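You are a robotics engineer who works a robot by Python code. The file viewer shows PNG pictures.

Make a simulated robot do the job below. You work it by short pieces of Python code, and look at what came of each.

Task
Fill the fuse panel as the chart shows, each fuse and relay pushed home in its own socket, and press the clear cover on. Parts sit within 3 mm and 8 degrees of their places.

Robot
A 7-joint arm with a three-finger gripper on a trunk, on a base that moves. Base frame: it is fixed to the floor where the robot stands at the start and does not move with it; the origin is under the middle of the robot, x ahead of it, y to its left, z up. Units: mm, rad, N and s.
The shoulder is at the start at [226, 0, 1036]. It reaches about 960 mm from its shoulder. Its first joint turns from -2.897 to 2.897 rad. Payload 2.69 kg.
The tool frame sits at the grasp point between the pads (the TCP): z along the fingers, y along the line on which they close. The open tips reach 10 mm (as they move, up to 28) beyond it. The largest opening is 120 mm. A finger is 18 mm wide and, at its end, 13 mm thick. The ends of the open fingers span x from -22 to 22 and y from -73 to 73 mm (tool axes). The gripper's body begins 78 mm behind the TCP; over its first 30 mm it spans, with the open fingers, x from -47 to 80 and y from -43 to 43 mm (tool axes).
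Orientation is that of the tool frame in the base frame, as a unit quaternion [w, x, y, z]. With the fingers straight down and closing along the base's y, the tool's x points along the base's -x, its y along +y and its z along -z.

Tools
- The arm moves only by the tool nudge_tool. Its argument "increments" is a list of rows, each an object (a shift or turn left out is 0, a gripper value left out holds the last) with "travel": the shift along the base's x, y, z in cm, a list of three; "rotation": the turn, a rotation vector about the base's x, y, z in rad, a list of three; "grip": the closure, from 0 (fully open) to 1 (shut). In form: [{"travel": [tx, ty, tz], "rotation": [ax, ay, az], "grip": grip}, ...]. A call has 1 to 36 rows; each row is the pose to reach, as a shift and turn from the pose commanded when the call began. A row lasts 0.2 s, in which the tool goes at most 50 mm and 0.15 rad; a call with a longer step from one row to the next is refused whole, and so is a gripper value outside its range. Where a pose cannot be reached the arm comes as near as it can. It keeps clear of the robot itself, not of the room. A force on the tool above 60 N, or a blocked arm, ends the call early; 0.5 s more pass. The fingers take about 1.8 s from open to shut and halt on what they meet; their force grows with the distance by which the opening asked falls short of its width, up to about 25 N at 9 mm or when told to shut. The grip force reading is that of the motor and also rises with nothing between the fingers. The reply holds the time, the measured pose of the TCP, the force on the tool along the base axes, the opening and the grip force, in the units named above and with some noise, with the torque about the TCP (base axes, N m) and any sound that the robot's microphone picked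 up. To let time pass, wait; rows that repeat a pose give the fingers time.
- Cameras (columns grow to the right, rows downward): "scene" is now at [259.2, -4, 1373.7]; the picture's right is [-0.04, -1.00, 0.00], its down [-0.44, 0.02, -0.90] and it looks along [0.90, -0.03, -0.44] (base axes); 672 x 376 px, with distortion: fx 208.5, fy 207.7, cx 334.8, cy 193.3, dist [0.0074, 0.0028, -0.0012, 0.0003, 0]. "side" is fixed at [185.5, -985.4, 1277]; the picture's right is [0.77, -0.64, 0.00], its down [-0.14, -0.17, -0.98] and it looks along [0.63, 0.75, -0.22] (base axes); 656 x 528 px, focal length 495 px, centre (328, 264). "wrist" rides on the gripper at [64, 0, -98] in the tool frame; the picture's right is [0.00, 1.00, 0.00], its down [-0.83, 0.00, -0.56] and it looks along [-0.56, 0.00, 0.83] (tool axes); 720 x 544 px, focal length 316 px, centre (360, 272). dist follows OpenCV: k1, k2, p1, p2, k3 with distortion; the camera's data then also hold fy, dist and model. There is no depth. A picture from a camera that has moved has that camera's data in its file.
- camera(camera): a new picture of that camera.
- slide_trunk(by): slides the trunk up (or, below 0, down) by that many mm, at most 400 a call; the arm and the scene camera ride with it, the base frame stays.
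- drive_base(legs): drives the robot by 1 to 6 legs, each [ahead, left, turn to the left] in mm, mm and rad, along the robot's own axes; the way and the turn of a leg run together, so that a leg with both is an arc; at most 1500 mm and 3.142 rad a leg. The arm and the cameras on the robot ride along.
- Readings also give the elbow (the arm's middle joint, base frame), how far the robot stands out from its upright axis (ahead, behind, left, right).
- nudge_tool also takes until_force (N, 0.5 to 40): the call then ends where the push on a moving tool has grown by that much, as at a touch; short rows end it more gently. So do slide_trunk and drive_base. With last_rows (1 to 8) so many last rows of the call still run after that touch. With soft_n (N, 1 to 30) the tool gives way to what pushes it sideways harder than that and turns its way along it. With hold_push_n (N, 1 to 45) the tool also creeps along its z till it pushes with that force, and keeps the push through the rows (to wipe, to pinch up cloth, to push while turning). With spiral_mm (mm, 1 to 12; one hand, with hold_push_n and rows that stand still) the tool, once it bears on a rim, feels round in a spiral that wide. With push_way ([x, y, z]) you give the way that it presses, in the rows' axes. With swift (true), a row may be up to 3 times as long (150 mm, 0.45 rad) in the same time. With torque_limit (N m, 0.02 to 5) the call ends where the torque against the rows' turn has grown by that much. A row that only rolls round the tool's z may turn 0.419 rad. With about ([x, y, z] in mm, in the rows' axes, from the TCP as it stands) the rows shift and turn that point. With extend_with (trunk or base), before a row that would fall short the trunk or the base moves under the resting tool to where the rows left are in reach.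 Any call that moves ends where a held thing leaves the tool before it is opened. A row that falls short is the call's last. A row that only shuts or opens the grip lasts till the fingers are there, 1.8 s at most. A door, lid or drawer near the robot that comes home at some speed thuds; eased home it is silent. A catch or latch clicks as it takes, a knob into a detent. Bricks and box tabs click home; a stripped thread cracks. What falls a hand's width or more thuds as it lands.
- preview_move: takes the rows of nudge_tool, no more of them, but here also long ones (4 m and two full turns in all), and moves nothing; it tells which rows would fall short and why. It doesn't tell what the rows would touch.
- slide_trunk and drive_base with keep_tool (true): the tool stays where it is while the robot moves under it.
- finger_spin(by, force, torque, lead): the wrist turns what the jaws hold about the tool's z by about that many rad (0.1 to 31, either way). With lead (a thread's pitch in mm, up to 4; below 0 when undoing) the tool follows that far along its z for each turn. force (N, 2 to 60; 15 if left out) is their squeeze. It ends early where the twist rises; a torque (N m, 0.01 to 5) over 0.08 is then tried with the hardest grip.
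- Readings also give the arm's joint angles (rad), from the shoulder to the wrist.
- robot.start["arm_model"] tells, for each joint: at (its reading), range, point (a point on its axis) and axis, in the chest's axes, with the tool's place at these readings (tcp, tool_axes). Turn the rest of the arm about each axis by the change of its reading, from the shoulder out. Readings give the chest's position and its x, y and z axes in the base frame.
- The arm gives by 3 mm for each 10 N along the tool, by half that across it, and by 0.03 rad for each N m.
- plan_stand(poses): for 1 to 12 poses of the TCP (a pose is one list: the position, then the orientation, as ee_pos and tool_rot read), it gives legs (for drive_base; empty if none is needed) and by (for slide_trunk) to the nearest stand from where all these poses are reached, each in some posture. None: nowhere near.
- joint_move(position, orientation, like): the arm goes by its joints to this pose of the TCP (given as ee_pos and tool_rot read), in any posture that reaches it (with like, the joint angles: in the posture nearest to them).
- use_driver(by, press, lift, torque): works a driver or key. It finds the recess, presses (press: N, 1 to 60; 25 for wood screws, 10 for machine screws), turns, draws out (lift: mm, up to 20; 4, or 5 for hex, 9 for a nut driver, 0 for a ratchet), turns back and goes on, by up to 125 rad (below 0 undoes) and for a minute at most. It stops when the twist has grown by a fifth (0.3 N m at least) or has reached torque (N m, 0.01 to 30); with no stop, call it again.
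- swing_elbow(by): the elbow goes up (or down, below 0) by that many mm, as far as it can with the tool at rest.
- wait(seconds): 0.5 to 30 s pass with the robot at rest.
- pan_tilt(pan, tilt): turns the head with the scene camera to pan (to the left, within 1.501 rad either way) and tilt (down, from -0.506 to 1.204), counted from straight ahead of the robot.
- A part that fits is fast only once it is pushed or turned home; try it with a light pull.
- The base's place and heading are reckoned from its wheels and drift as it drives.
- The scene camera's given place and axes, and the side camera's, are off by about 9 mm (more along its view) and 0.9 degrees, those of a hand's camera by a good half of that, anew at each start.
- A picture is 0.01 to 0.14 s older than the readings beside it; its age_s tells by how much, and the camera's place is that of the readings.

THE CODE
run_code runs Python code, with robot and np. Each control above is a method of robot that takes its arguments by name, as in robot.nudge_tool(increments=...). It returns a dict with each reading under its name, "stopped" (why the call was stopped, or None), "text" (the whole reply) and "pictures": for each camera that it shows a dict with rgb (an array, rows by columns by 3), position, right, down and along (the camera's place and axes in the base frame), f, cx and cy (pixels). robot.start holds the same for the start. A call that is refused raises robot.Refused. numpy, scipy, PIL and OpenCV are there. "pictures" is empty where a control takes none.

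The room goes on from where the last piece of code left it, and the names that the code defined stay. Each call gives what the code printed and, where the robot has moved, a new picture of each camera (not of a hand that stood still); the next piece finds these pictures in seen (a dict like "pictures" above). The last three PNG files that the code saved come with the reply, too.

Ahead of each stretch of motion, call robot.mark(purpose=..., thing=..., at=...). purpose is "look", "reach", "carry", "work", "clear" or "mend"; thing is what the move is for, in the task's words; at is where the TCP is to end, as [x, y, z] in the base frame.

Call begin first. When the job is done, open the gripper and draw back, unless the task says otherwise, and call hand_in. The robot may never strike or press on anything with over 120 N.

Request:
begin()

```text
The code runs in /workdir/runs/start0.
time: 0.0
ee_pos: [438.0, 234.7, 1113.0]
tool_rot: [0.0, 0.0, 1.0, 0.0]
ft_force: [0.4, 0.3, 0.4]
wrist_torque: [0.0, -0.01, -0.03]
grip_width: 119.8
finger_force: 0.0
joint angles: [-1.963, 1.93, 0.862, 2.016, -2.255, -1.983, -0.335]
elbow: [126.7, 313.5, 1184.6]
trunk travel left (down, up): [-613.0, 0.0]
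robot x, y, heading: [1.0, 0.1, 0.003]
stands out: [484.0, 306.0, 389.0, 306.0]
chest position: [126.3, -0.2, 1037.2]
chest axes: [[1.0, 0.0, 0.0], [0.0, 1.0, 0.0], [0.0, 0.0, 1.0]]
head pan, tilt: [-0.038, 0.452]
at 0 s; pictures: scene, wrist, side
```

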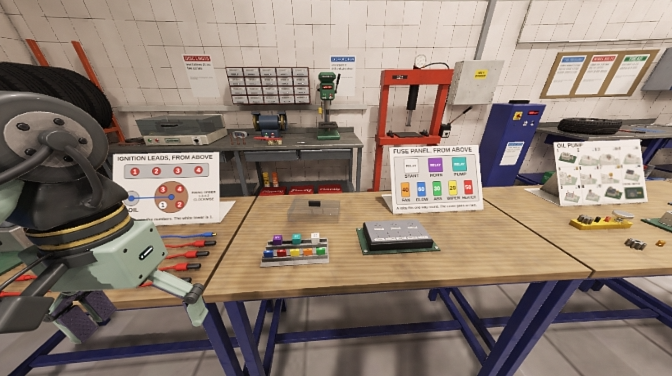

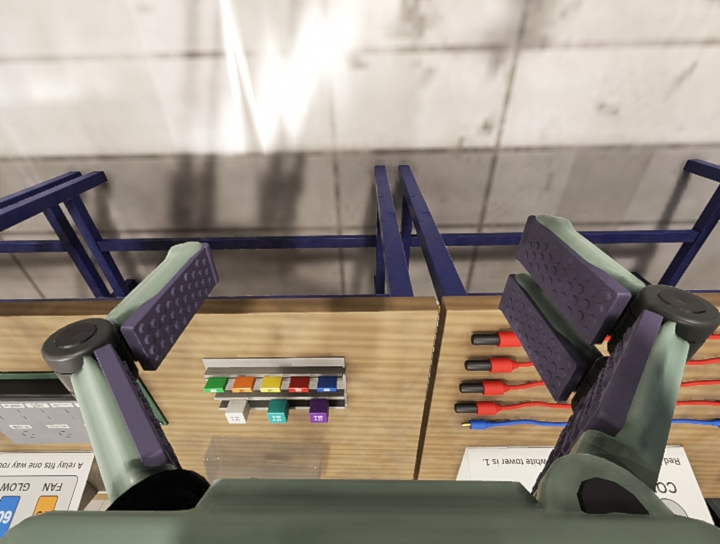

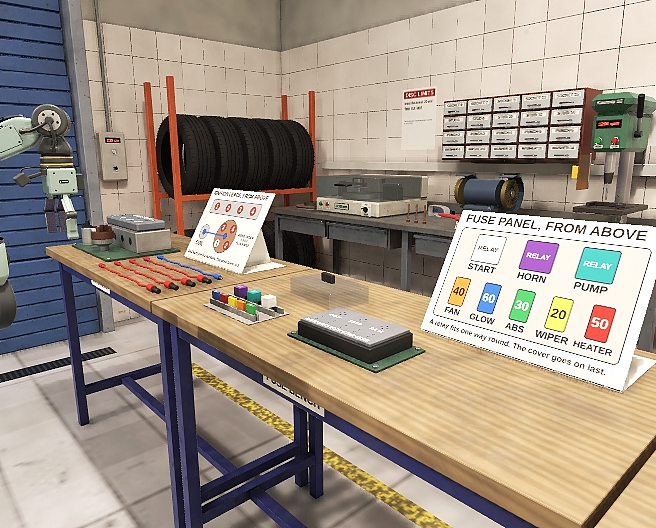

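```python
import numpy as np, cv2, os
from PIL import Image
print(robot.start.keys())
for k,v in robot.start.items():
    if k not in('pictures','text'): print(k,v)
for c,p in robot.start['pictures'].items():
    print(c,{k:(v if k!='rgb' else v.shape) for k,v in p.items()})
def crop(p,box,s,name):
    im=Image.fromarray(np.asarray(p['rgb']).astype(np.uint8)).crop(box)
    im=im.resize((int(im.width*s),int(im.height*s)),Image.LANCZOS); im.save(name)
P=robot.start['pictures']
crop(P['scene'],(240,130,500,290),5,'a.png')
crop(P['side'],(190,200,656,400),3,'b.png')
crop(P['wrist'],(0,330,380,510),4,'c.png')
print(os.getcwd())
```

```text
dict_keys(['stopped', 'text', 'time', 'ee_pos', 'tool_rot', 'ft_force', 'wrist_torque', 'grip_width', 'finger_force', 'joint angles', 'elbow', 'trunk travel left (down, up)', 'robot x, y, heading', 'stands out', 'chest position', 'chest axes', 'head pan, tilt', 'pictures', 'arm_model'])
stopped None
time 0.0
ee_pos [438.0, 234.7, 1113.0]
tool_rot [0.0, 0.0, 1.0, 0.0]
ft_force [0.4, 0.3, 0.4]
wrist_torque [0.0, -0.01, -0.03]
grip_width 119.8
finger_force 0.0
joint angles [-1.963, 1.93, 0.862, 2.016, -2.255, -1.983, -0.335]
elbow [126.7, 313.5, 1184.6]
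trunk travel left (down, up) [-613.0, 0.0]
robot x, y, heading [1.0, 0.1, 0.003]
stands out [484.0, 306.0, 389.0, 306.0]
chest position [126.3, -0.2, 1037.2]
chest axes [[1.0, 0.0, 0.0], [0.0, 1.0, 0.0], [0.0, 0.0, 1.0]]
head pan, tilt [-0.038, 0.452]
arm_model {'at': [-1.96262, 1.92946, 0.86167, 2.01498, -2.25462, -1.982, -0.33475], 'range': [[-2.86234, 2.86234], [-1.15192, 2.16421], [-2.56563, 2.56563], [0.03491, 2.56563], [-2.86234, 2.86234], [-2.00713, 2.00713], [-3.00197, 3.00197]], 'point': [[100.0, 0.0, 100.0], [100.0, 0.0, 0.0], [61.4, 93.5, 37.9], [-0.9, 314.3, 147.9], [99.4, 308.4, 214.4], [311.4, 234.7, 312.2], [311.4, 234.7, 242.2]], 'axis': [[0.0, 0.0, -1.0], [0.9242, 0.3819, 0.0], [-0.3576, 0.8654, 0.3511], [0.5, 0.4949, -0.7106], [0.8658, -0.3009, 0.3997], [-0.3283, -0.9446, 0.0001], [-0.0001, -0.0001, -1.0]], 'slides': [False, False, False, False, False, False, False], 'tcp': [311.3, 234.7, 76.8], 'tool_axes': [[-1.0, -0.0002, 0.0001], [-0.0002, 1.0, -0.0001], [-0.0001, -0.0001, -1.0]]}
scene {'position': array([ 259.2,   -4. , 1373.7]), 'right': array([-0.0388, -0.9992,  0.    ]), 'down': array([-0.4372,  0.017 , -0.8992]), 'along': array([ 0.8985, -0.0349, -0.4376]), 'f': 208.5, 'cx': 334.8, 'cy': 193.3, 'fy': 207.7, 'dist': array([ 0.0074,  0.0028, -0.0012,  0.0003,  0.    ]), 'model': 'radial', 'age_s': 0.019, 'rgb': (376, 672, 3)}
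wrist {'position': array([ 373.3,  233.6, 1211. ]), 'right': array([-6.2e-03,  1.0e+00, -9.0e-04]), 'down': array([0.8315, 0.0056, 0.5556]), 'along': array([ 0.5555,  0.0027, -0.8315]), 'f': 316.3, 'cx': 360.0, 'cy': 272.0, 'age_s': 0.03, 'rgb': (544, 720, 3)}
side {'position': array([ 185.5, -985.4, 1277. ]), 'right': array([ 0.7651, -0.6439,  0.    ]), 'down': array([-0.1415, -0.1681, -0.9756]), 'along': array([ 0.6282,  0.7464, -0.2197]), 'f': 494.6, 'cx': 328.0, 'cy': 264.0, 'age_s': 0.036, 'rgb': (528, 656, 3)}
/workdir/runs/start0
at 0 s; pictures: a.png, b.png, c.png
```

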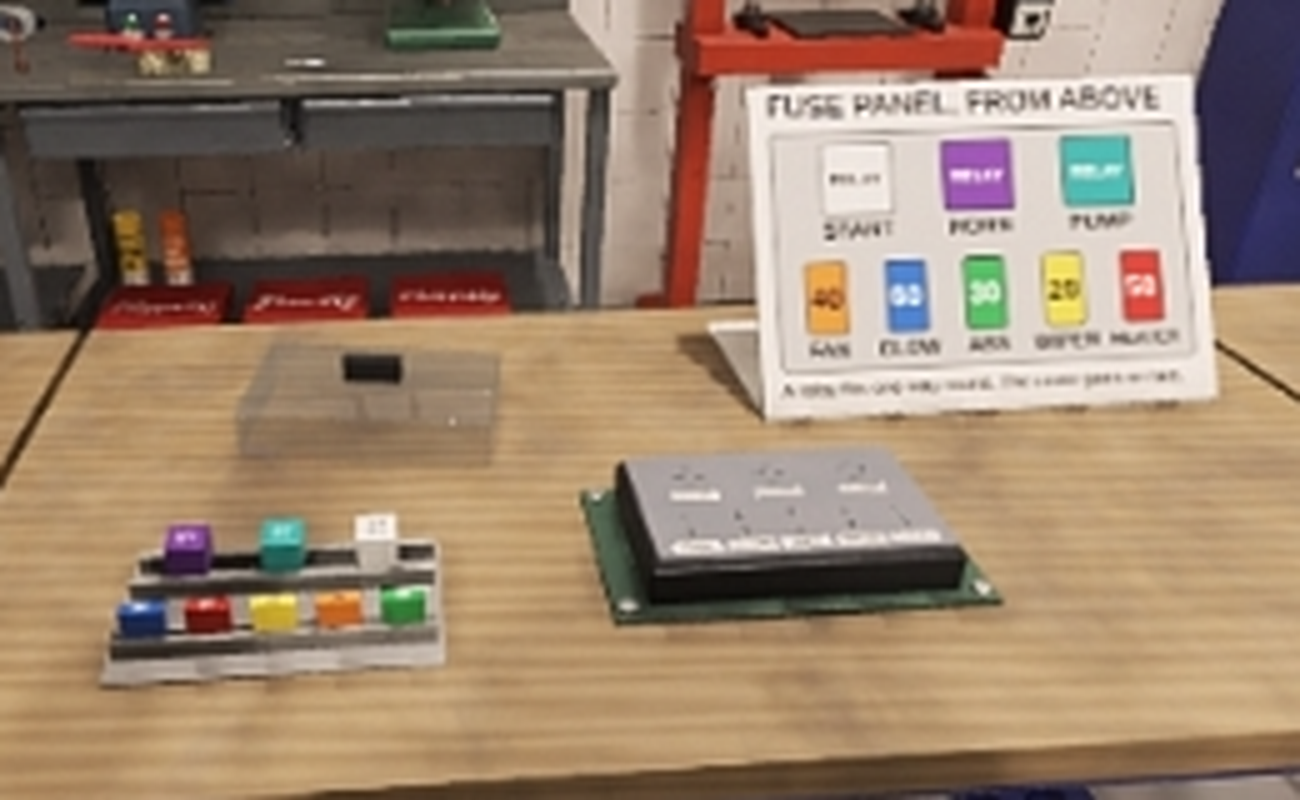

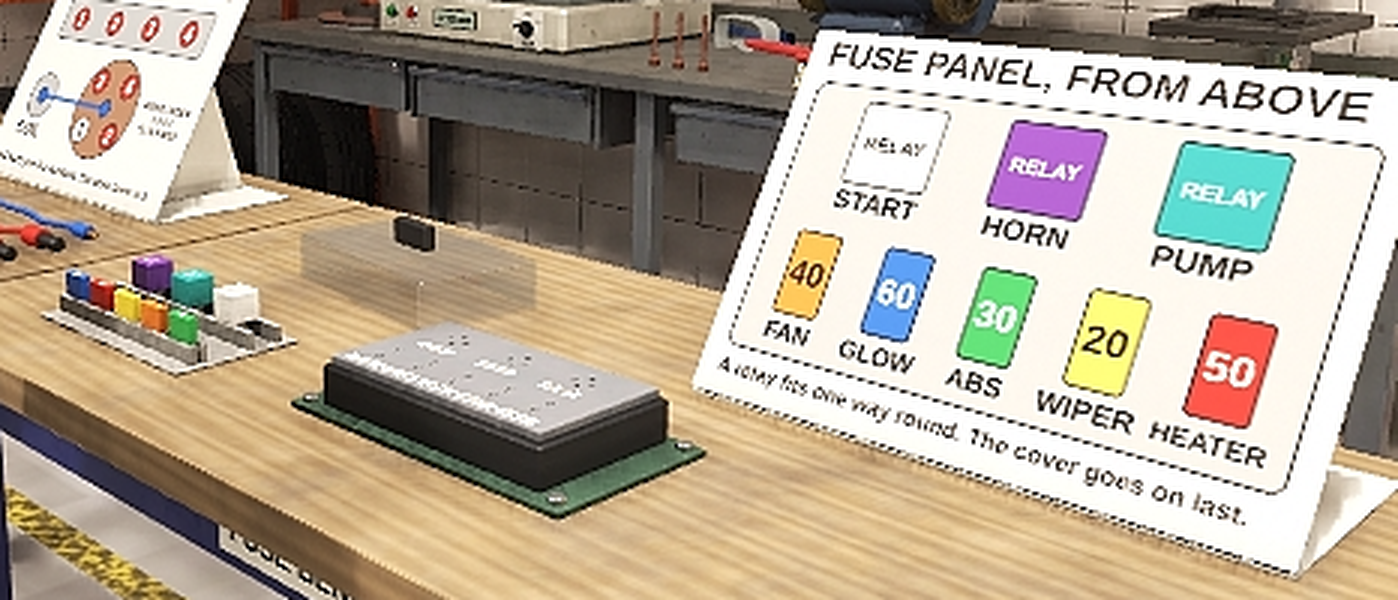

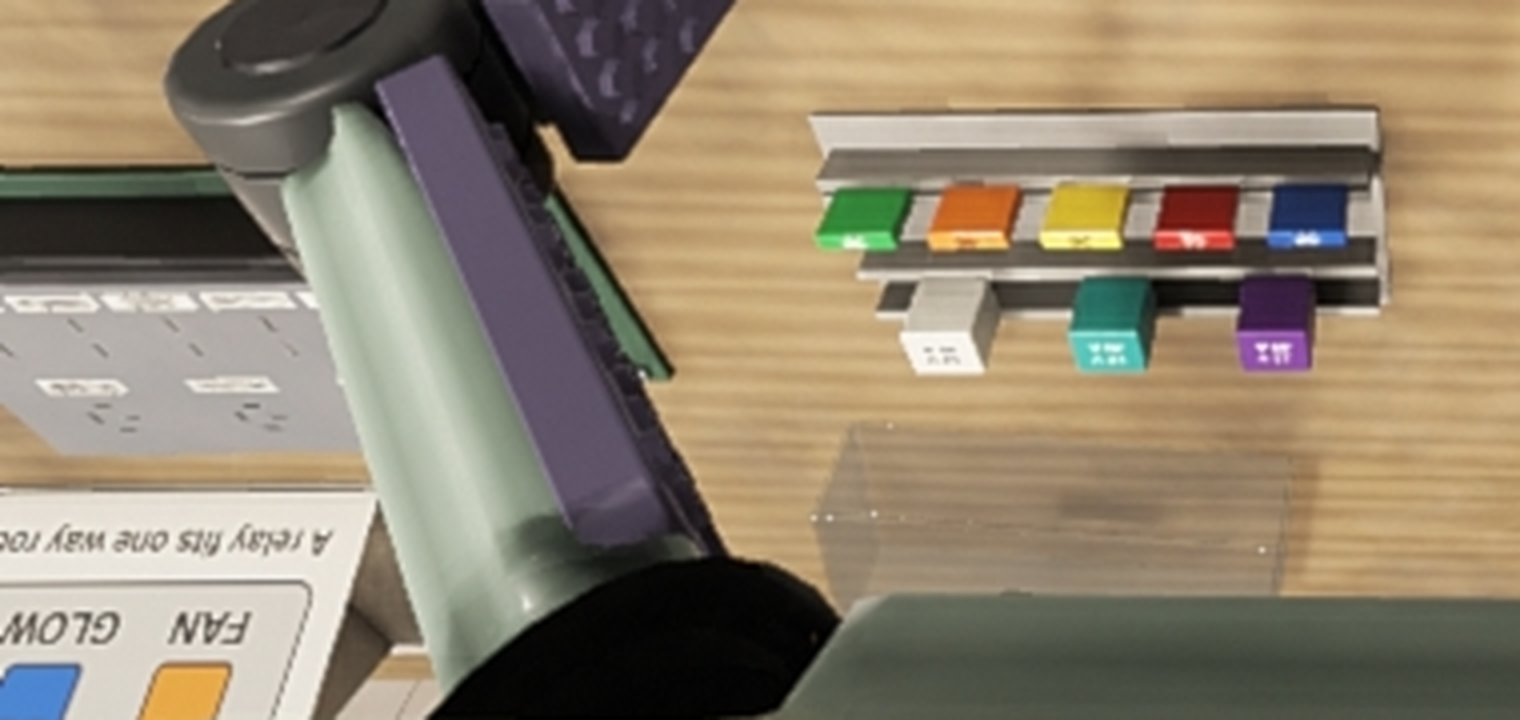

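```python
def ray(p,u,v):
    if 'dist' in p and p.get('dist') is not None:
        K=np.array([[p['f'],0,p['cx']],[0,p.get('fy',p['f']),p['cy']],[0,0,1]])
        x,y=cv2.undistortPoints(np.array([[[u,v]]],float),K,np.array(p['dist']))[0,0]
    else:
        x=(u-p['cx'])/p['f']; y=(v-p['cy'])/p['f']
    d=np.array(p['along'])+x*np.array(p['right'])+y*np.array(p['down'])
    return np.array(p['position'],float), d/np.linalg.norm(d)
def tri(obs):
    A=np.zeros((3,3));b=np.zeros(3);R=[]
    for p,u,v in obs:
        o,d=ray(p,u,v);M=np.eye(3)-np.outer(d,d);A+=M;b+=M@o;R.append((o,M))
    X=np.linalg.solve(A,b)
    return X.round(1),[round(float(np.linalg.norm(M@(X-o))),1) for o,M in R]
def onz(p,u,v,z):
    o,d=ray(p,u,v);return o+d*(z-o[2])/d[2]
def proj(p,X):
    r=np.array(X,float)-p['position']
    z=r@p['along'];return np.array([p['cx']+p['f']*(r@p['right'])/z,p['cy']+p.get('fy',p['f'])*(r@p['down'])/z])
S=lambda u,v:(P['scene'],240+u/5,130+v/5)
D=lambda u,v:(P['side'],190+u/3,200+v/3)
W=lambda u,v:(P['wrist'],u/4,330+v/4)
for n,o in dict(white=[S(376,525),D(237,289),W(942,353)],teal=[S(283,529),D(193,274),W(1108,353)],purple=[S(188,534),D(152,261),W(1275,353)],
  green=[S(404,593),D(182,313),W(855,240)],blue=[S(141,607),D(76,273),W(1307,238)],
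  rackFR=[S(445,663),D(177,375),W(810,116)],rackFL=[S(102,686),D(42,317),W(1378,108)],
  plateFL=[S(614,625),D(292,405)],plateFR=[S(1002,602),D(556,518)],plateBL=[S(581,492),W(672,375)],
  topFL=[S(660,561),D(331,358)],topFR=[S(951,545),D(541,433)],topBR=[S(886,450),D(657,388)],topBL=[S(624,460),D(441,320)],
  knob=[S(372,357),D(415,222)]).items():
    print(n,tri(o))
```

```text
white (array([851.2,  39.2, 921.1]), [3.5, 1.6, 2.4])
teal (array([849.3, 104.8, 920.9]), [2.8, 2.3, 1.2])
purple (array([847.6, 170.9, 920.2]), [2.4, 3.4, 1.1])
green (array([784.5,  19. , 917.4]), [2.8, 1.0, 2.1])
blue (array([778.9, 186.8, 917. ]), [1.9, 2.6, 0.8])
rackFR (array([762.3,  -7.4, 877.5]), [3.6, 1.7, 2.5])
rackFL (array([756. , 211.6, 874.4]), [1.5, 2.6, 1.2])
plateFL (array([ 795.6, -119.3,  876.2]), [1.7, 1.7])
plateFR (array([ 804.3, -389. ,  879. ]), [2.2, 2.2])
plateBL (array([ 932.8, -115.6,  885.5]), [3.6, 3.6])
topFL (array([ 809.7, -150. ,  918.4]), [1.6, 1.6])
topFR (array([ 823. , -354.2,  917.4]), [0.2, 0.2])
topBR (array([ 936. , -353.5,  921. ]), [0.0, 0.0])
topBL (array([ 922.3, -144.4,  923.7]), [2.0, 2.0])
knob (array([1062.3,   53.9,  943.2]), [1.5, 1.5])
at 0 s; pictures: none, as the robot has not moved
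```

```python
from scipy.spatial.transform import Rotation as Rot
for u,v in [(210,296),(330,289),(580,271)]: print('edge scene',onz(P['scene'],u,v,875).round())
for u,v in [(300,308),(430,310),(30,317)]: print('edge wrist',onz(P['wrist'],u,v,875).round())
print('chart', tri([S(765,418),D(694,390)]),tri([S(1217,398),D(1297,577)]),tri([S(747,88),D(817,30)]))
for u,v in [(238,460),(492,464),(498,395)]: print('cover',onz(*S(u,v),875).round())
def Rdown(yaw):
    # yaw=0: tool x=-X, y=+Y, z=-Z
    return Rot.from_euler('z',yaw)*Rot.from_quat([0,1,0,0])
def q_wxyz(R):
    q=R.as_quat();return [float(q[3]),float(q[0]),float(q[1]),float(q[2])]
def R_of(q): return Rot.from_quat([q[1],q[2],q[3],q[0]])
poses=[[780,187,915]+q_wxyz(Rdown(np.pi/2)),[784,19,915]+q_wxyz(Rdown(np.pi/2)),[850,171,915]+q_wxyz(Rdown(0)),[1062,54,935]+q_wxyz(Rdown(np.pi/2)),[1062,54,1000]+q_wxyz(Rdown(np.pi/2)),
 [850,-330,935]+q_wxyz(Rdown(0)),[910,-320,1000]+q_wxyz(Rdown(0)),[870,-250,1050]+q_wxyz(Rdown(np.pi/2))]
print(robot.plan_stand(poses=poses))
```

```text
edge scene [659. 318. 875.]
edge scene [668.  -6. 875.]
edge scene [ 707. -771.  875.]
edge wrist [658. 152. 875.]
edge wrist [661. 332. 875.]
edge wrist [ 677. -231.  875.]
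chart (array([1049.7, -296. ,  878.8]), [2.7, 2.7]) (array([1063.3, -717.9,  882.7]), [2.0, 2.0]) (array([1192.4, -288.2, 1144.6]), [1.4, 1.4])
cover [1011.  168.  875.]
cover [996. -48. 875.]
cover [1112.  -60.  875.]
{'stopped': None, 'text': 'legs: [[300.0, 0.0, 0.0]]\nby: 0.0', 'legs': [[300.0, 0.0, 0.0]], 'by': 0.0, 'pictures': {}}
at 0 s; pictures: scene, wrist, side
```

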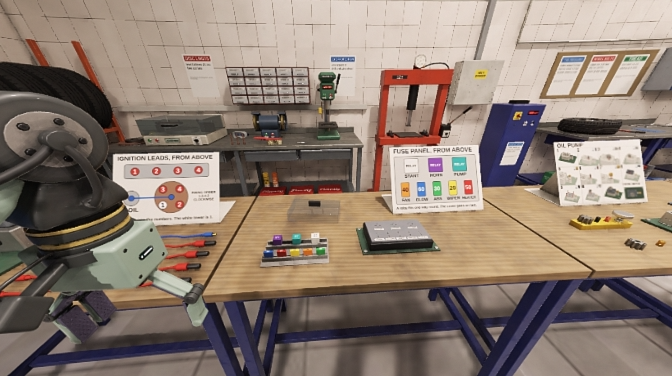

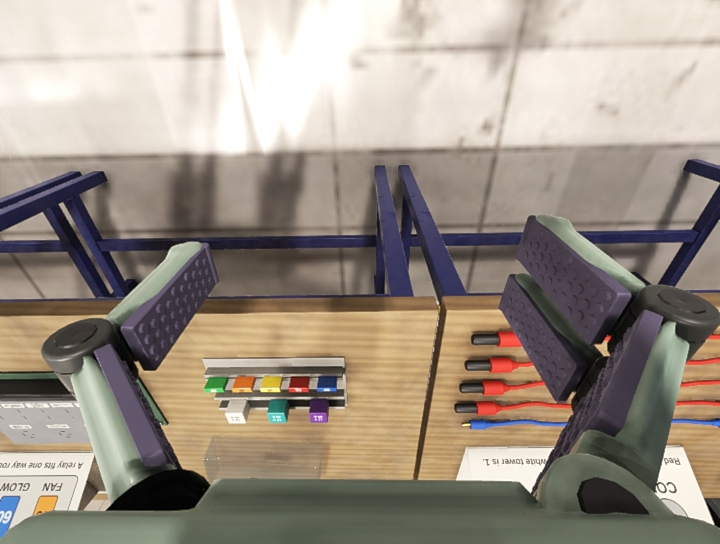

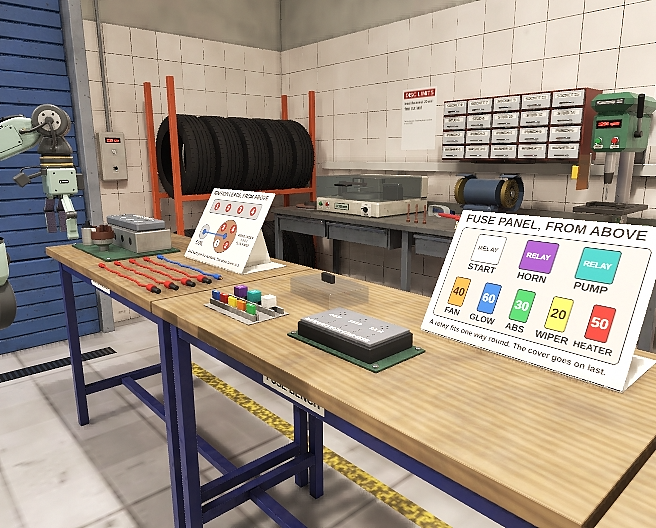

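```python
from scipy.optimize import least_squares
AM=robot.start['arm_model']
q0=np.array(AM['at']);rng=np.array(AM['range']);PT=np.array(AM['point']);AX=np.array(AM['axis']);AX/=np.linalg.norm(AX,axis=1)[:,None]
T0=np.array(AM['tcp']);R0=Rot.from_matrix(np.array(AM['tool_axes']).T).as_matrix()
def fk(q):
    R=np.eye(3);t=np.zeros(3);el=None
    for i in range(7):
        Ri=Rot.from_rotvec(AX[i]*(q[i]-q0[i])).as_matrix()
        if i==3: el=R@PT[3]+t
        t=R@(PT[i]-Ri@PT[i])+t;R=R@Ri
    return R@T0+t,R@R0,el
def ik(p,R,qs,chest):
    def f(q):
        a,b,_=fk(q)
        mid=rng.mean(1);h=(rng[:,1]-rng[:,0])/2
        return np.r_[(a+chest-p),300*Rot.from_matrix(b@R.as_matrix().T).as_rotvec(),1.0*((q-mid)/h)**3,0.3*(q-qs)]
    s=least_squares(f,np.clip(qs,rng[:,0]+1e-3,rng[:,1]-1e-3),bounds=(rng[:,0],rng[:,1]))
    return s.x,np.linalg.norm(s.fun[:6])
np.set_printoptions(precision=2,suppress=True,linewidth=160)
for bx,by in [(260,0),(260,-80)]:
    ch=np.array([126.3+bx,by,1037.2]);print(bx,by)
    for p,yaw in [([780,187,915],np.pi/2),([780,187,915],-np.pi/2),([784,19,915],np.pi/2),([784,19,915],-np.pi/2),([850,171,915],0),([850,171,915],np.pi),([1062,54,935],np.pi/2),([1062,54,1030],np.pi/2),([1062,54,935],-np.pi/2),([850,-330,935],0),([850,-330,935],np.pi),([910,-320,1000],0),([870,-250,1050],np.pi/2),([870,-250,970],-np.pi/2)]:
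        q,e=ik(np.array(p),Rdown(yaw),q0,ch);print(p,round(yaw,2),q,round(e,1),(fk(q)[2]+ch).round())
```

```text
260 0
[780, 187, 915] 1.57 [-1.75  1.78  1.32  2.28 -1.9  -1.62 -2.13] 0.0 [ 459.  351. 1122.]
[780, 187, 915] -1.57 [-1.74  1.74  1.3   2.28 -1.88 -1.66  0.99] 0.0 [ 462.  354. 1109.]
[784, 19, 915] 1.57 [-1.35  1.84  1.28  2.42 -1.97 -1.55 -2.68] 0.0 [ 596.  328. 1144.]
[784, 19, 915] -1.57 [-1.32  1.75  1.25  2.42 -1.93 -1.64  0.42] 0.0 [ 607.  332. 1114.]
[850, 171, 915] 0 [-1.52  1.76  1.36  2.11 -1.84 -1.65 -0.62] 0.0 [ 538.  350. 1113.]
[850, 171, 915] 3.14 [-1.64  2.16  1.72  1.94 -2.33 -1.21 -3.  ] 109.2 [ 499.  303. 1234.]
[1062, 54, 935] 1.57 [-0.82  1.79  1.48  1.41 -1.77 -1.7  -2.19] 0.0 [ 752.  232. 1118.]
[1062, 54, 1030] 1.57 [-0.77  1.91  1.39  1.27 -1.85 -1.83 -2.14] 0.0 [ 752.  210. 1163.]
[1062, 54, 935] -1.57 [-0.82  1.77  1.45  1.41 -1.75 -1.72  0.95] 0.0 [ 753.  233. 1112.]
[850, -330, 935] 0 [-0.18  1.79  1.41  1.78 -1.82 -1.68 -1.63] 0.0 [ 837.   28. 1123.]
[850, -330, 935] 3.14 [-0.47  2.16  2.14  1.83 -2.86 -0.67 -3.  ] 294.8 [ 775.  114. 1223.]
[910, -320, 1000] 0 [-0.17  1.87  1.36  1.54 -1.87 -1.78 -1.43] 0.0 [ 829.   22. 1150.]
[870, -250, 1050] 1.57 [-0.41  2.04  1.3   1.73 -2.08 -1.74 -3.  ] 0.0 [ 791.   95. 1208.]
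[870, -250, 970] -1.57 [-0.39  1.83  1.32  1.86 -1.89 -1.73  0.05] 0.0 [ 819.  101. 1137.]
260 -80
[780, 187, 915] 1.57 [-1.83  1.77  1.36  2.12 -1.85 -1.64 -1.89] 0.0 [ 429.  268. 1116.]
[780, 187, 915] -1.57 [-1.83  1.74  1.35  2.12 -1.84 -1.67  1.24] 0.0 [ 431.  271. 1107.]
[784, 19, 915] 1.57 [-1.57  1.81  1.29  2.38 -1.94 -1.59 -2.42] 0.0 [ 522.  267. 1132.]
[784, 19, 915] -1.57 [-1.55  1.75  1.27  2.38 -1.91 -1.65  0.7 ] 0.0 [ 528.  272. 1111.]
[850, 171, 915] 0 [-1.61  1.76  1.39  1.97 -1.81 -1.66 -0.39] 0.0 [ 506.  274. 1110.]
[850, 171, 915] 3.14 [-1.65  2.16  1.76  1.83 -2.26 -1.26 -3.  ] 68.8 [ 498.  224. 1233.]
[1062, 54, 935] 1.57 [-0.92  1.78  1.48  1.35 -1.76 -1.71 -2.02] 0.0 [ 727.  179. 1116.]
[1062, 54, 1030] 1.57 [-0.87  1.9   1.4   1.2  -1.83 -1.84 -1.97] 0.0 [ 731.  156. 1161.]
[1062, 54, 935] -1.57 [-0.92  1.77  1.46  1.35 -1.74 -1.72  1.12] 0.0 [ 728.  179. 1111.]
[850, -330, 935] 0 [-0.41  1.8   1.37  1.96 -1.86 -1.67 -1.58] 0.0 [ 820.   28. 1125.]
[850, -330, 935] 3.14 [-0.72  2.16  2.09  1.97 -2.86 -0.65 -3.  ] 273.9 [ 738.  100. 1224.]
[910, -320, 1000] 0 [-0.39  1.87  1.32  1.71 -1.91 -1.77 -1.39] 0.0 [ 815.   19. 1153.]
[870, -250, 1050] 1.57 [-0.64  2.02  1.22  1.86 -2.11 -1.75 -2.92] 0.0 [ 762.   85. 1203.]
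[870, -250, 970] -1.57 [-0.63  1.83  1.28  1.99 -1.93 -1.72  0.14] 0.0 [ 786.   95. 1138.]
at 0 s; pictures: none, as the robot has not moved
```

```python
LOG=[]
def rd(r):
    print({k:r.get(k) for k in ('stopped','time','ee_pos','tool_rot','ft_force','wrist_torque','grip_width','finger_force')})
robot.mark(purpose="reach",thing="fuse panel and the rack of fuses and relays",at=[698,175,1113])
r=robot.drive_base(legs=[[260,-60,0]]);print(r['text'])
robot.mark(purpose="look",thing="fuse panel and the rack of fuses and relays",at=[698,175,1113])
r=robot.pan_tilt(pan=-0.1,tilt=0.85);print(r['text'])
```

```text
time: 2.2
ee_pos: [693.5, 177.0, 1112.4]
tool_rot: [0.0, 0.0, 1.0, 0.0]
ft_force: [0.0, 0.2, 0.1]
wrist_torque: [-0.01, -0.02, 0.0]
grip_width: 119.8
finger_force: 0.0
joint angles: [-1.963, 1.93, 0.862, 2.016, -2.255, -1.983, -0.335]
elbow: [380.9, 255.2, 1184.1]
trunk travel left (down, up): [-613.0, 0.0]
robot x, y, heading: [253.5, -57.8, 0.001]
stands out: [485.0, 306.0, 389.0, 306.0]
chest position: [381.0, -57.8, 1036.1]
chest axes: [[1.0, -0.0005, -0.0002], [0.0005, 1.0, -0.0001], [0.0002, 0.0001, 1.0]]
head pan, tilt: [-0.038, 0.454]
time: 3.5
ee_pos: [693.8, 176.9, 1112.5]
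tool_rot: [0.0, 0.0, 1.0, 0.0]
ft_force: [-0.2, 0.2, -0.4]
wrist_torque: [0.01, 0.03, 0.0]
grip_width: 119.8
finger_force: 0.1
joint angles: [-1.963, 1.93, 0.862, 2.014, -2.255, -1.983, -0.335]
elbow: [380.9, 255.2, 1184.1]
trunk travel left (down, up): [-613.0, 0.0]
robot x, y, heading: [254.0, -57.9, 0.001]
stands out: [484.0, 306.0, 389.0, 306.0]
chest position: [381.3, -58.0, 1036.2]
chest axes: [[1.0, -0.0005, 0.0], [0.0005, 1.0, 0.0], [0.0, 0.0, 1.0]]
head pan, tilt: [-0.101, 0.848]
at 3 s; pictures: scene, wrist, side
```

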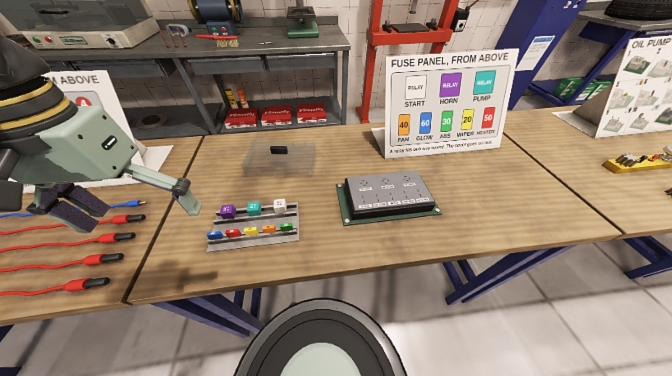

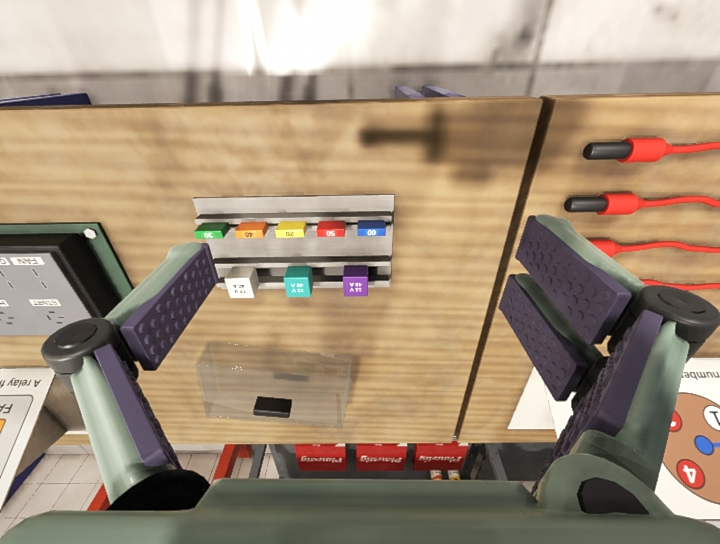

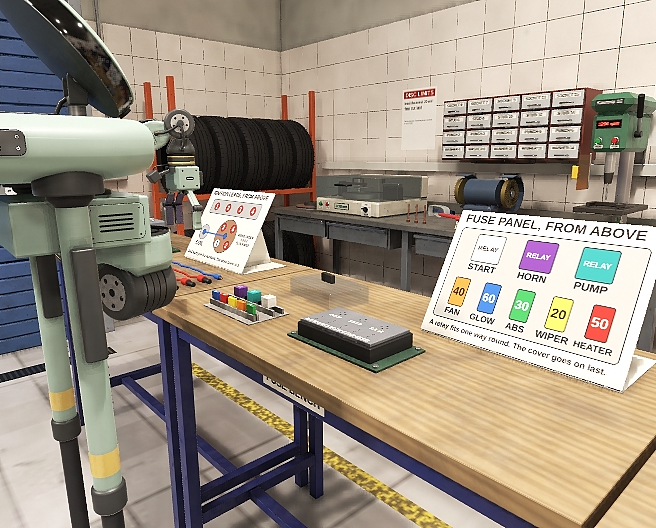

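```python
r=robot.camera(camera='wrist');print(r['text'],r.keys())
def snap(cam='wrist',n=6):
    ps=[robot.camera(camera=cam)['pictures'][cam] for i in range(n)]
    p=dict(ps[-1]);p['rgb']=np.mean([np.asarray(q['rgb'],float) for q in ps],0)
    for k in('position','right','down','along'): p[k]=np.mean([q[k] for q in ps],0)
    p['sd']=np.std([q['position'] for q in ps],0)
    return p
V={}
V['w1']=snap();print(V['w1']['position'],V['w1']['sd'],V['w1']['along'])
V['s1']=snap('scene')
def crop(p,box,s,name,rot=False,gam=1.0):
    a=np.clip(np.asarray(p['rgb'],float),0,255)[box[1]:box[3],box[0]:box[2]]
    a=255*(a/255)**gam
    a=cv2.resize(a.astype(np.float32),None,fx=s,fy=s,interpolation=cv2.INTER_CUBIC)
    if rot:a=a[::-1,::-1]
    Image.fromarray(np.clip(a,0,255).astype(np.uint8)).save(name)
crop(V['w1'],(180,185,410,310),6,'a.png',rot=True)
crop(V['w1'],(0,215,140,345),7,'b.png',rot=True)
crop(V['s1'],(325,160,455,235),10,'c.png')
```

```text
taken dict_keys(['stopped', 'text', 'taken', 'pictures'])
[ 631.5  176.4 1210.5] [0. 0. 0.] [ 0.56  0.   -0.83]
at 3 s; pictures: a.png, b.png, c.png
```

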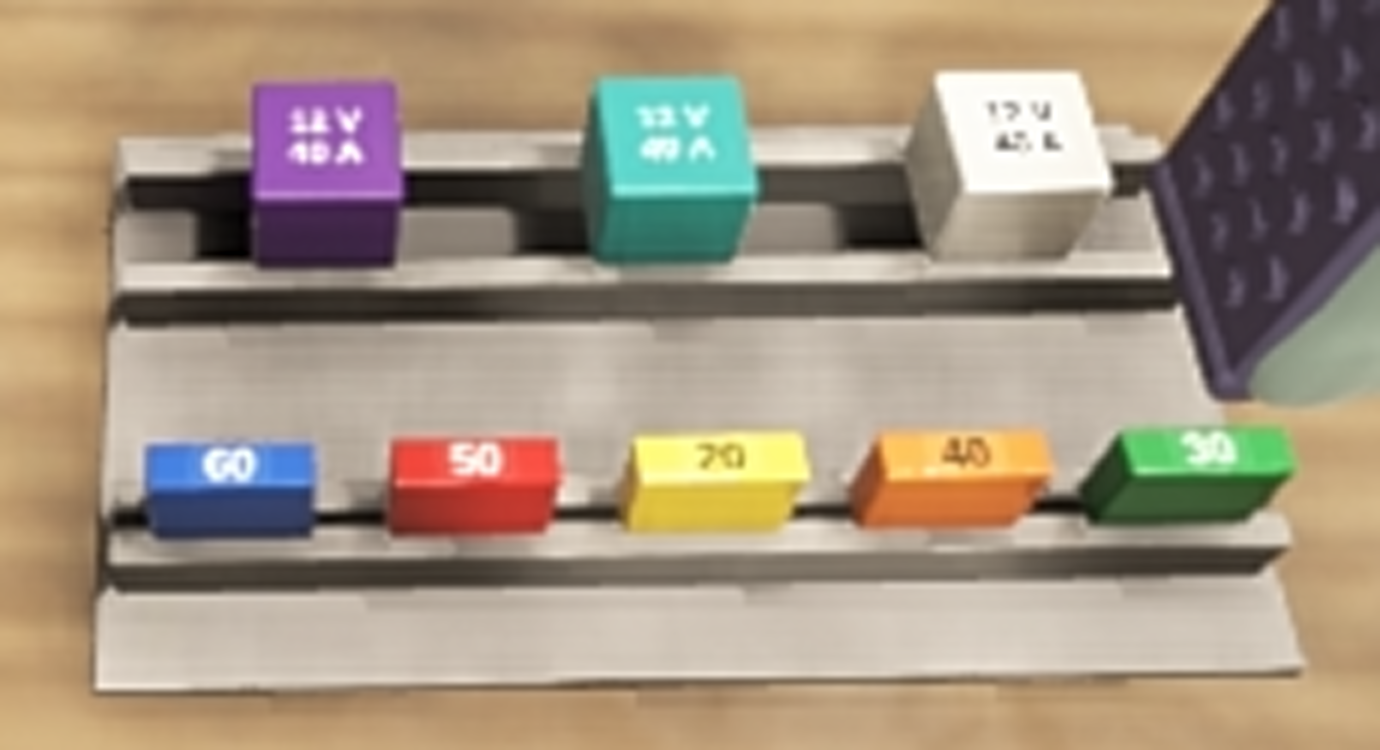

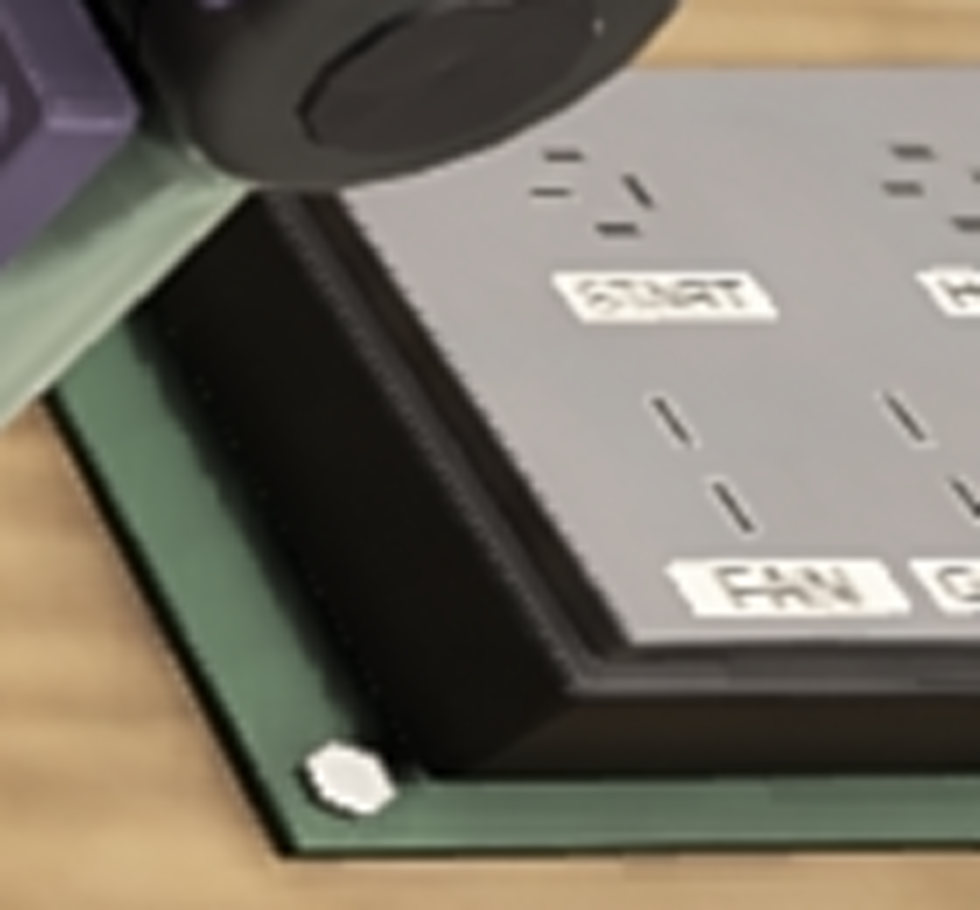

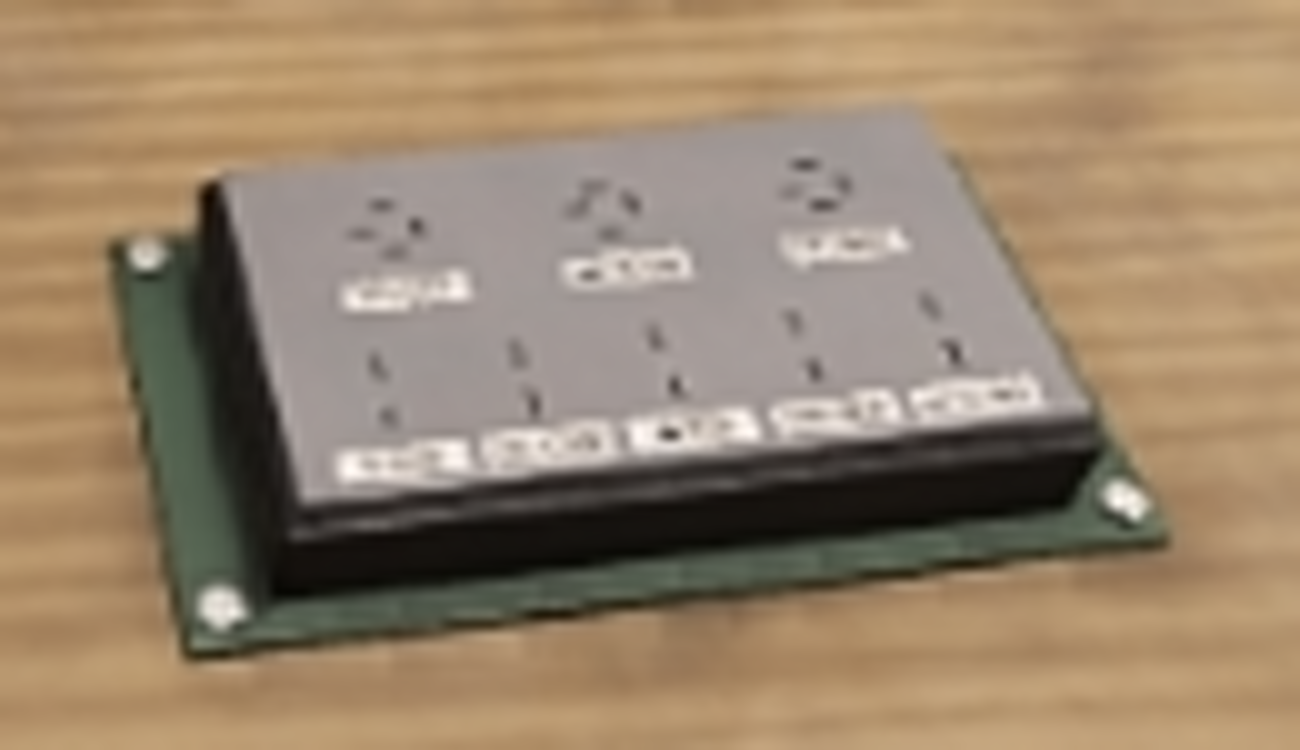

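```python
def uncrop(box,s,u,v,rot=False):
    w=(box[2]-box[0])*s;h=(box[3]-box[1])*s
    if rot:u,v=w-u,h-v
    return box[0]+u/s,box[1]+v/s   # continuous coords, pixel centre at +0.5
B=(180,185,410,310)
for n,(u,v),w0 in [('purple',(328,139),W(1275,353)),('teal',(675,134),W(1108,353)),('white',(1021,130),W(942,353)),('blue',(231,464),W(1307,238)),('green',(1209,448),W(855,240))]:
    uv=uncrop(B,6,u,v,True);print(n,tri([(V['w1'],*uv),w0]),onz(V['w1'],*uv,920))
print([onz(V['w1'],*uncrop(B,6,u,v,True),920) for u,v in [(252,84),(396,81),(404,196),(250,198),(147,445),(314,442),(316,484),(146,487)]])
ST={'last':None}
def state(n=1):
    return ST['last']
ST['last']=r0=robot.wait(seconds=0.5) if False else None
ST['pos']=np.array([693.8,176.9,1112.5]);ST['R']=Rdown(0);ST['grip']=0.0
def path_rows(pts,R1=None,grip=None,vmax=40,wmax=0.125,rspan=(0,1),gspan=(0,1),hold=0,nmin=3):
    """smooth Bezier path from the present pose through control points pts (last = end)"""
    C=np.array([ST['pos']]+[np.array(p,float) for p in pts])
    from math import comb
    t=np.linspace(0,1,400);m=len(C)-1
    Bz=sum(comb(m,i)*(t**i*(1-t)**(m-i))[:,None]*C[i] for i in range(m+1))
    s=np.r_[0,np.cumsum(np.linalg.norm(np.diff(Bz,axis=0),axis=1))];L=s[-1]
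    rv=np.zeros(3) if R1 is None else (R1*ST['R'].inv()).as_rotvec()
    def prof(x,a=0.25):
        x=np.clip(x,0,1);v=1/(1-a)
        return np.where(x<a,v*x*x/(2*a),np.where(x>1-a,1-v*(1-x)**2/(2*a),v*(x-a/2)))
    n=int(max(nmin,np.ceil(L/vmax/0.75),np.ceil(np.linalg.norm(rv)/wmax/0.75/(rspan[1]-rspan[0]))))
    rows=[]
    for k in range(1,n+1):
        x=k/n;d=prof(x)*L
        p=np.array([np.interp(d,s,Bz[:,j]) for j in range(3)]) if L>1e-6 else C[-1]
        row={'travel':((p-C[0])/10).tolist(),'rotation':(rv*prof((x-rspan[0])/(rspan[1]-rspan[0]))).tolist()}
        if grip is not None: row['grip']=float(ST['grip']+(grip-ST['grip'])*np.clip((x-gspan[0])/(gspan[1]-gspan[0]),0,1))
        rows.append(row)
    return rows+[dict(rows[-1]) for i in range(hold)]
def upd(r,show=True):
    ST['last']=r;ST['pos']=np.array(r['ee_pos'],float);ST['R']=R_of(r['tool_rot']);LOG.append(r)
    if show:
        e=(ST['R']*Rdown(0).inv()).as_euler('zyx')
        print('t',r['time'],'stop',r['stopped'],'pos',r['ee_pos'],'yaw/tilt deg',np.degrees(e).round(2),'F',r['ft_force'],'T',r['wrist_torque'],'w',r['grip_width'],'gf',r['finger_force'],{k:v for k,v in r.items() if 'sound' in k or 'mean' in k or 'heard' in k})
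    return r
def run(rows,**kw):
    r=robot.nudge_tool(increments=rows,**kw)
    g=[x['grip'] for x in rows if 'grip' in x]
    if g: ST['grip']=g[-1]
    return upd(r)
rows=path_rows([[800,235,1080],[848,240,985]],Rdown(-np.pi/2),grip=0.5)
print(len(rows),robot.preview_move(increments=rows)['text'])
```

```text
purple (array([843.1, 171.7, 924.3]), [0.6, 0.6]) [846.47 172.17 920.  ]
teal (array([845.7, 105.7, 922.9]), [1.1, 1.1]) [848.06 106.04 920.  ]
white (array([848.4,  39.1, 921.3]), [1.3, 1.3]) [849.42  39.89 920.  ]
blue (array([777.8, 187.8, 919.1]), [1.1, 1.1]) [777.68 188.83 920.  ]
green (array([783.8,  18.4, 915.9]), [1.0, 1.0]) [781.74  21.68 920.  ]
[array([859.65, 186.89, 920.  ]), array([860.56, 158.92, 920.  ]), array([833.36, 158.04, 920.  ]), array([832.73, 186.73, 920.  ]), array([781.21, 203.3 , 920.  ]), array([781.96, 174.73, 920.  ]), array([774.02, 174.37, 920.  ]), array([773.28, 203.07, 920.  ])]
17 every row is in reach
at 3 s; pictures: scene, wrist, side
```

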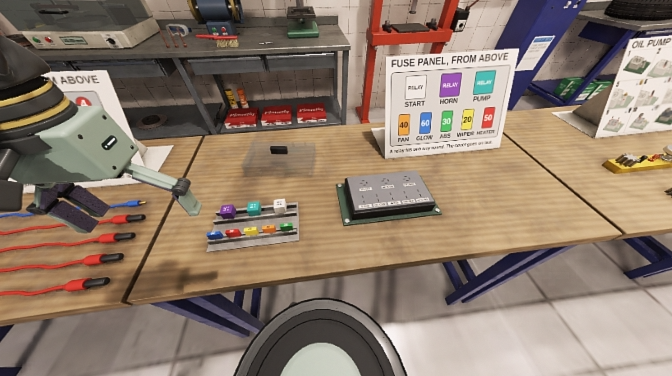

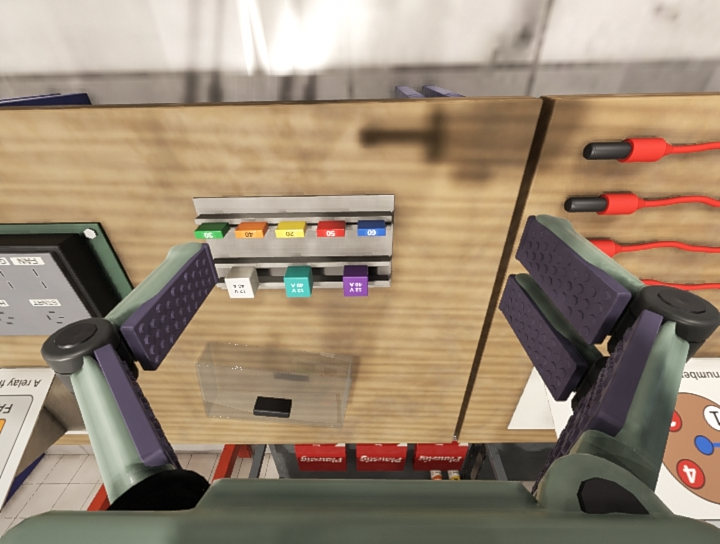

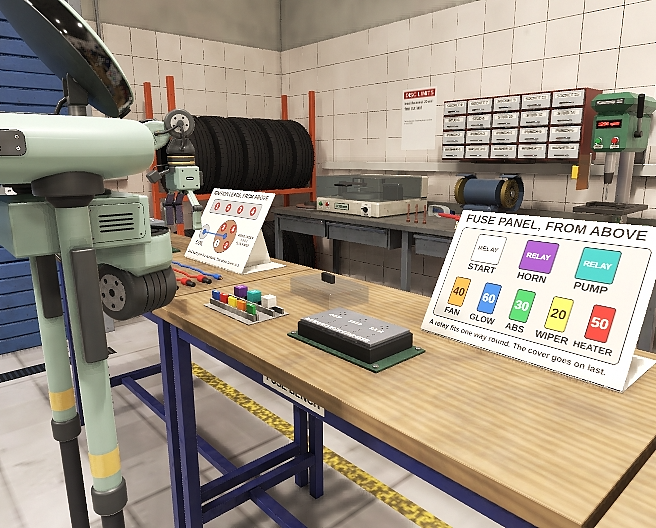

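```python
robot.mark(purpose="reach",thing="purple HORN relay",at=[846,172,930])
rows=path_rows([[800,255,1070],[844,255,975]],Rdown(-np.pi/2+0.03),grip=0.5)
r=run(rows);print(r['text'])
V['w2']=snap();V['w2']['tcp']=ST['pos'].copy();V['w2']['R']=ST['R']
c=proj(V['w2'],[846,172,905]).astype(int);print(c)
crop(V['w2'],(c[0]-70,c[1]-60,c[0]+70,c[1]+60),8,'a.png',rot=True,gam=0.6)
```

```text
t 7.3 stop None pos [843.7, 254.8, 975.2] yaw/tilt deg [-88.22   0.08  -0.08] F [0.1, 0.2, 0.7] T [0.0, 0.02, 0.02] w 59.7 gf 0.1 {}
time: 7.3
ee_pos: [843.7, 254.8, 975.2]
tool_rot: [0.0, 0.696, 0.718, -0.001]
ft_force: [0.1, 0.2, 0.7]
wrist_torque: [0.0, 0.02, 0.02]
grip_width: 59.7
finger_force: 0.1
joint angles: [-1.637, 1.813, 1.312, 1.773, -1.868, -1.768, 1.34]
elbow: [493.5, 292.6, 1131.7]
joints allow a turn about the tool's z of: [1.571, -1.396]
trunk travel left (down, up): [-613.0, 0.0]
robot x, y, heading: [254.0, -57.9, 0.001]
stands out: [639.0, 306.0, 413.0, 306.0]
chest position: [381.4, -58.0, 1035.6]
chest axes: [[1.0, -0.0005, 0.0], [0.0005, 1.0, 0.0], [0.0, 0.0, 1.0]]
head pan, tilt: [-0.101, 0.848]
[358 313]
at 7 s; pictures: scene, wrist, side, a.png
```

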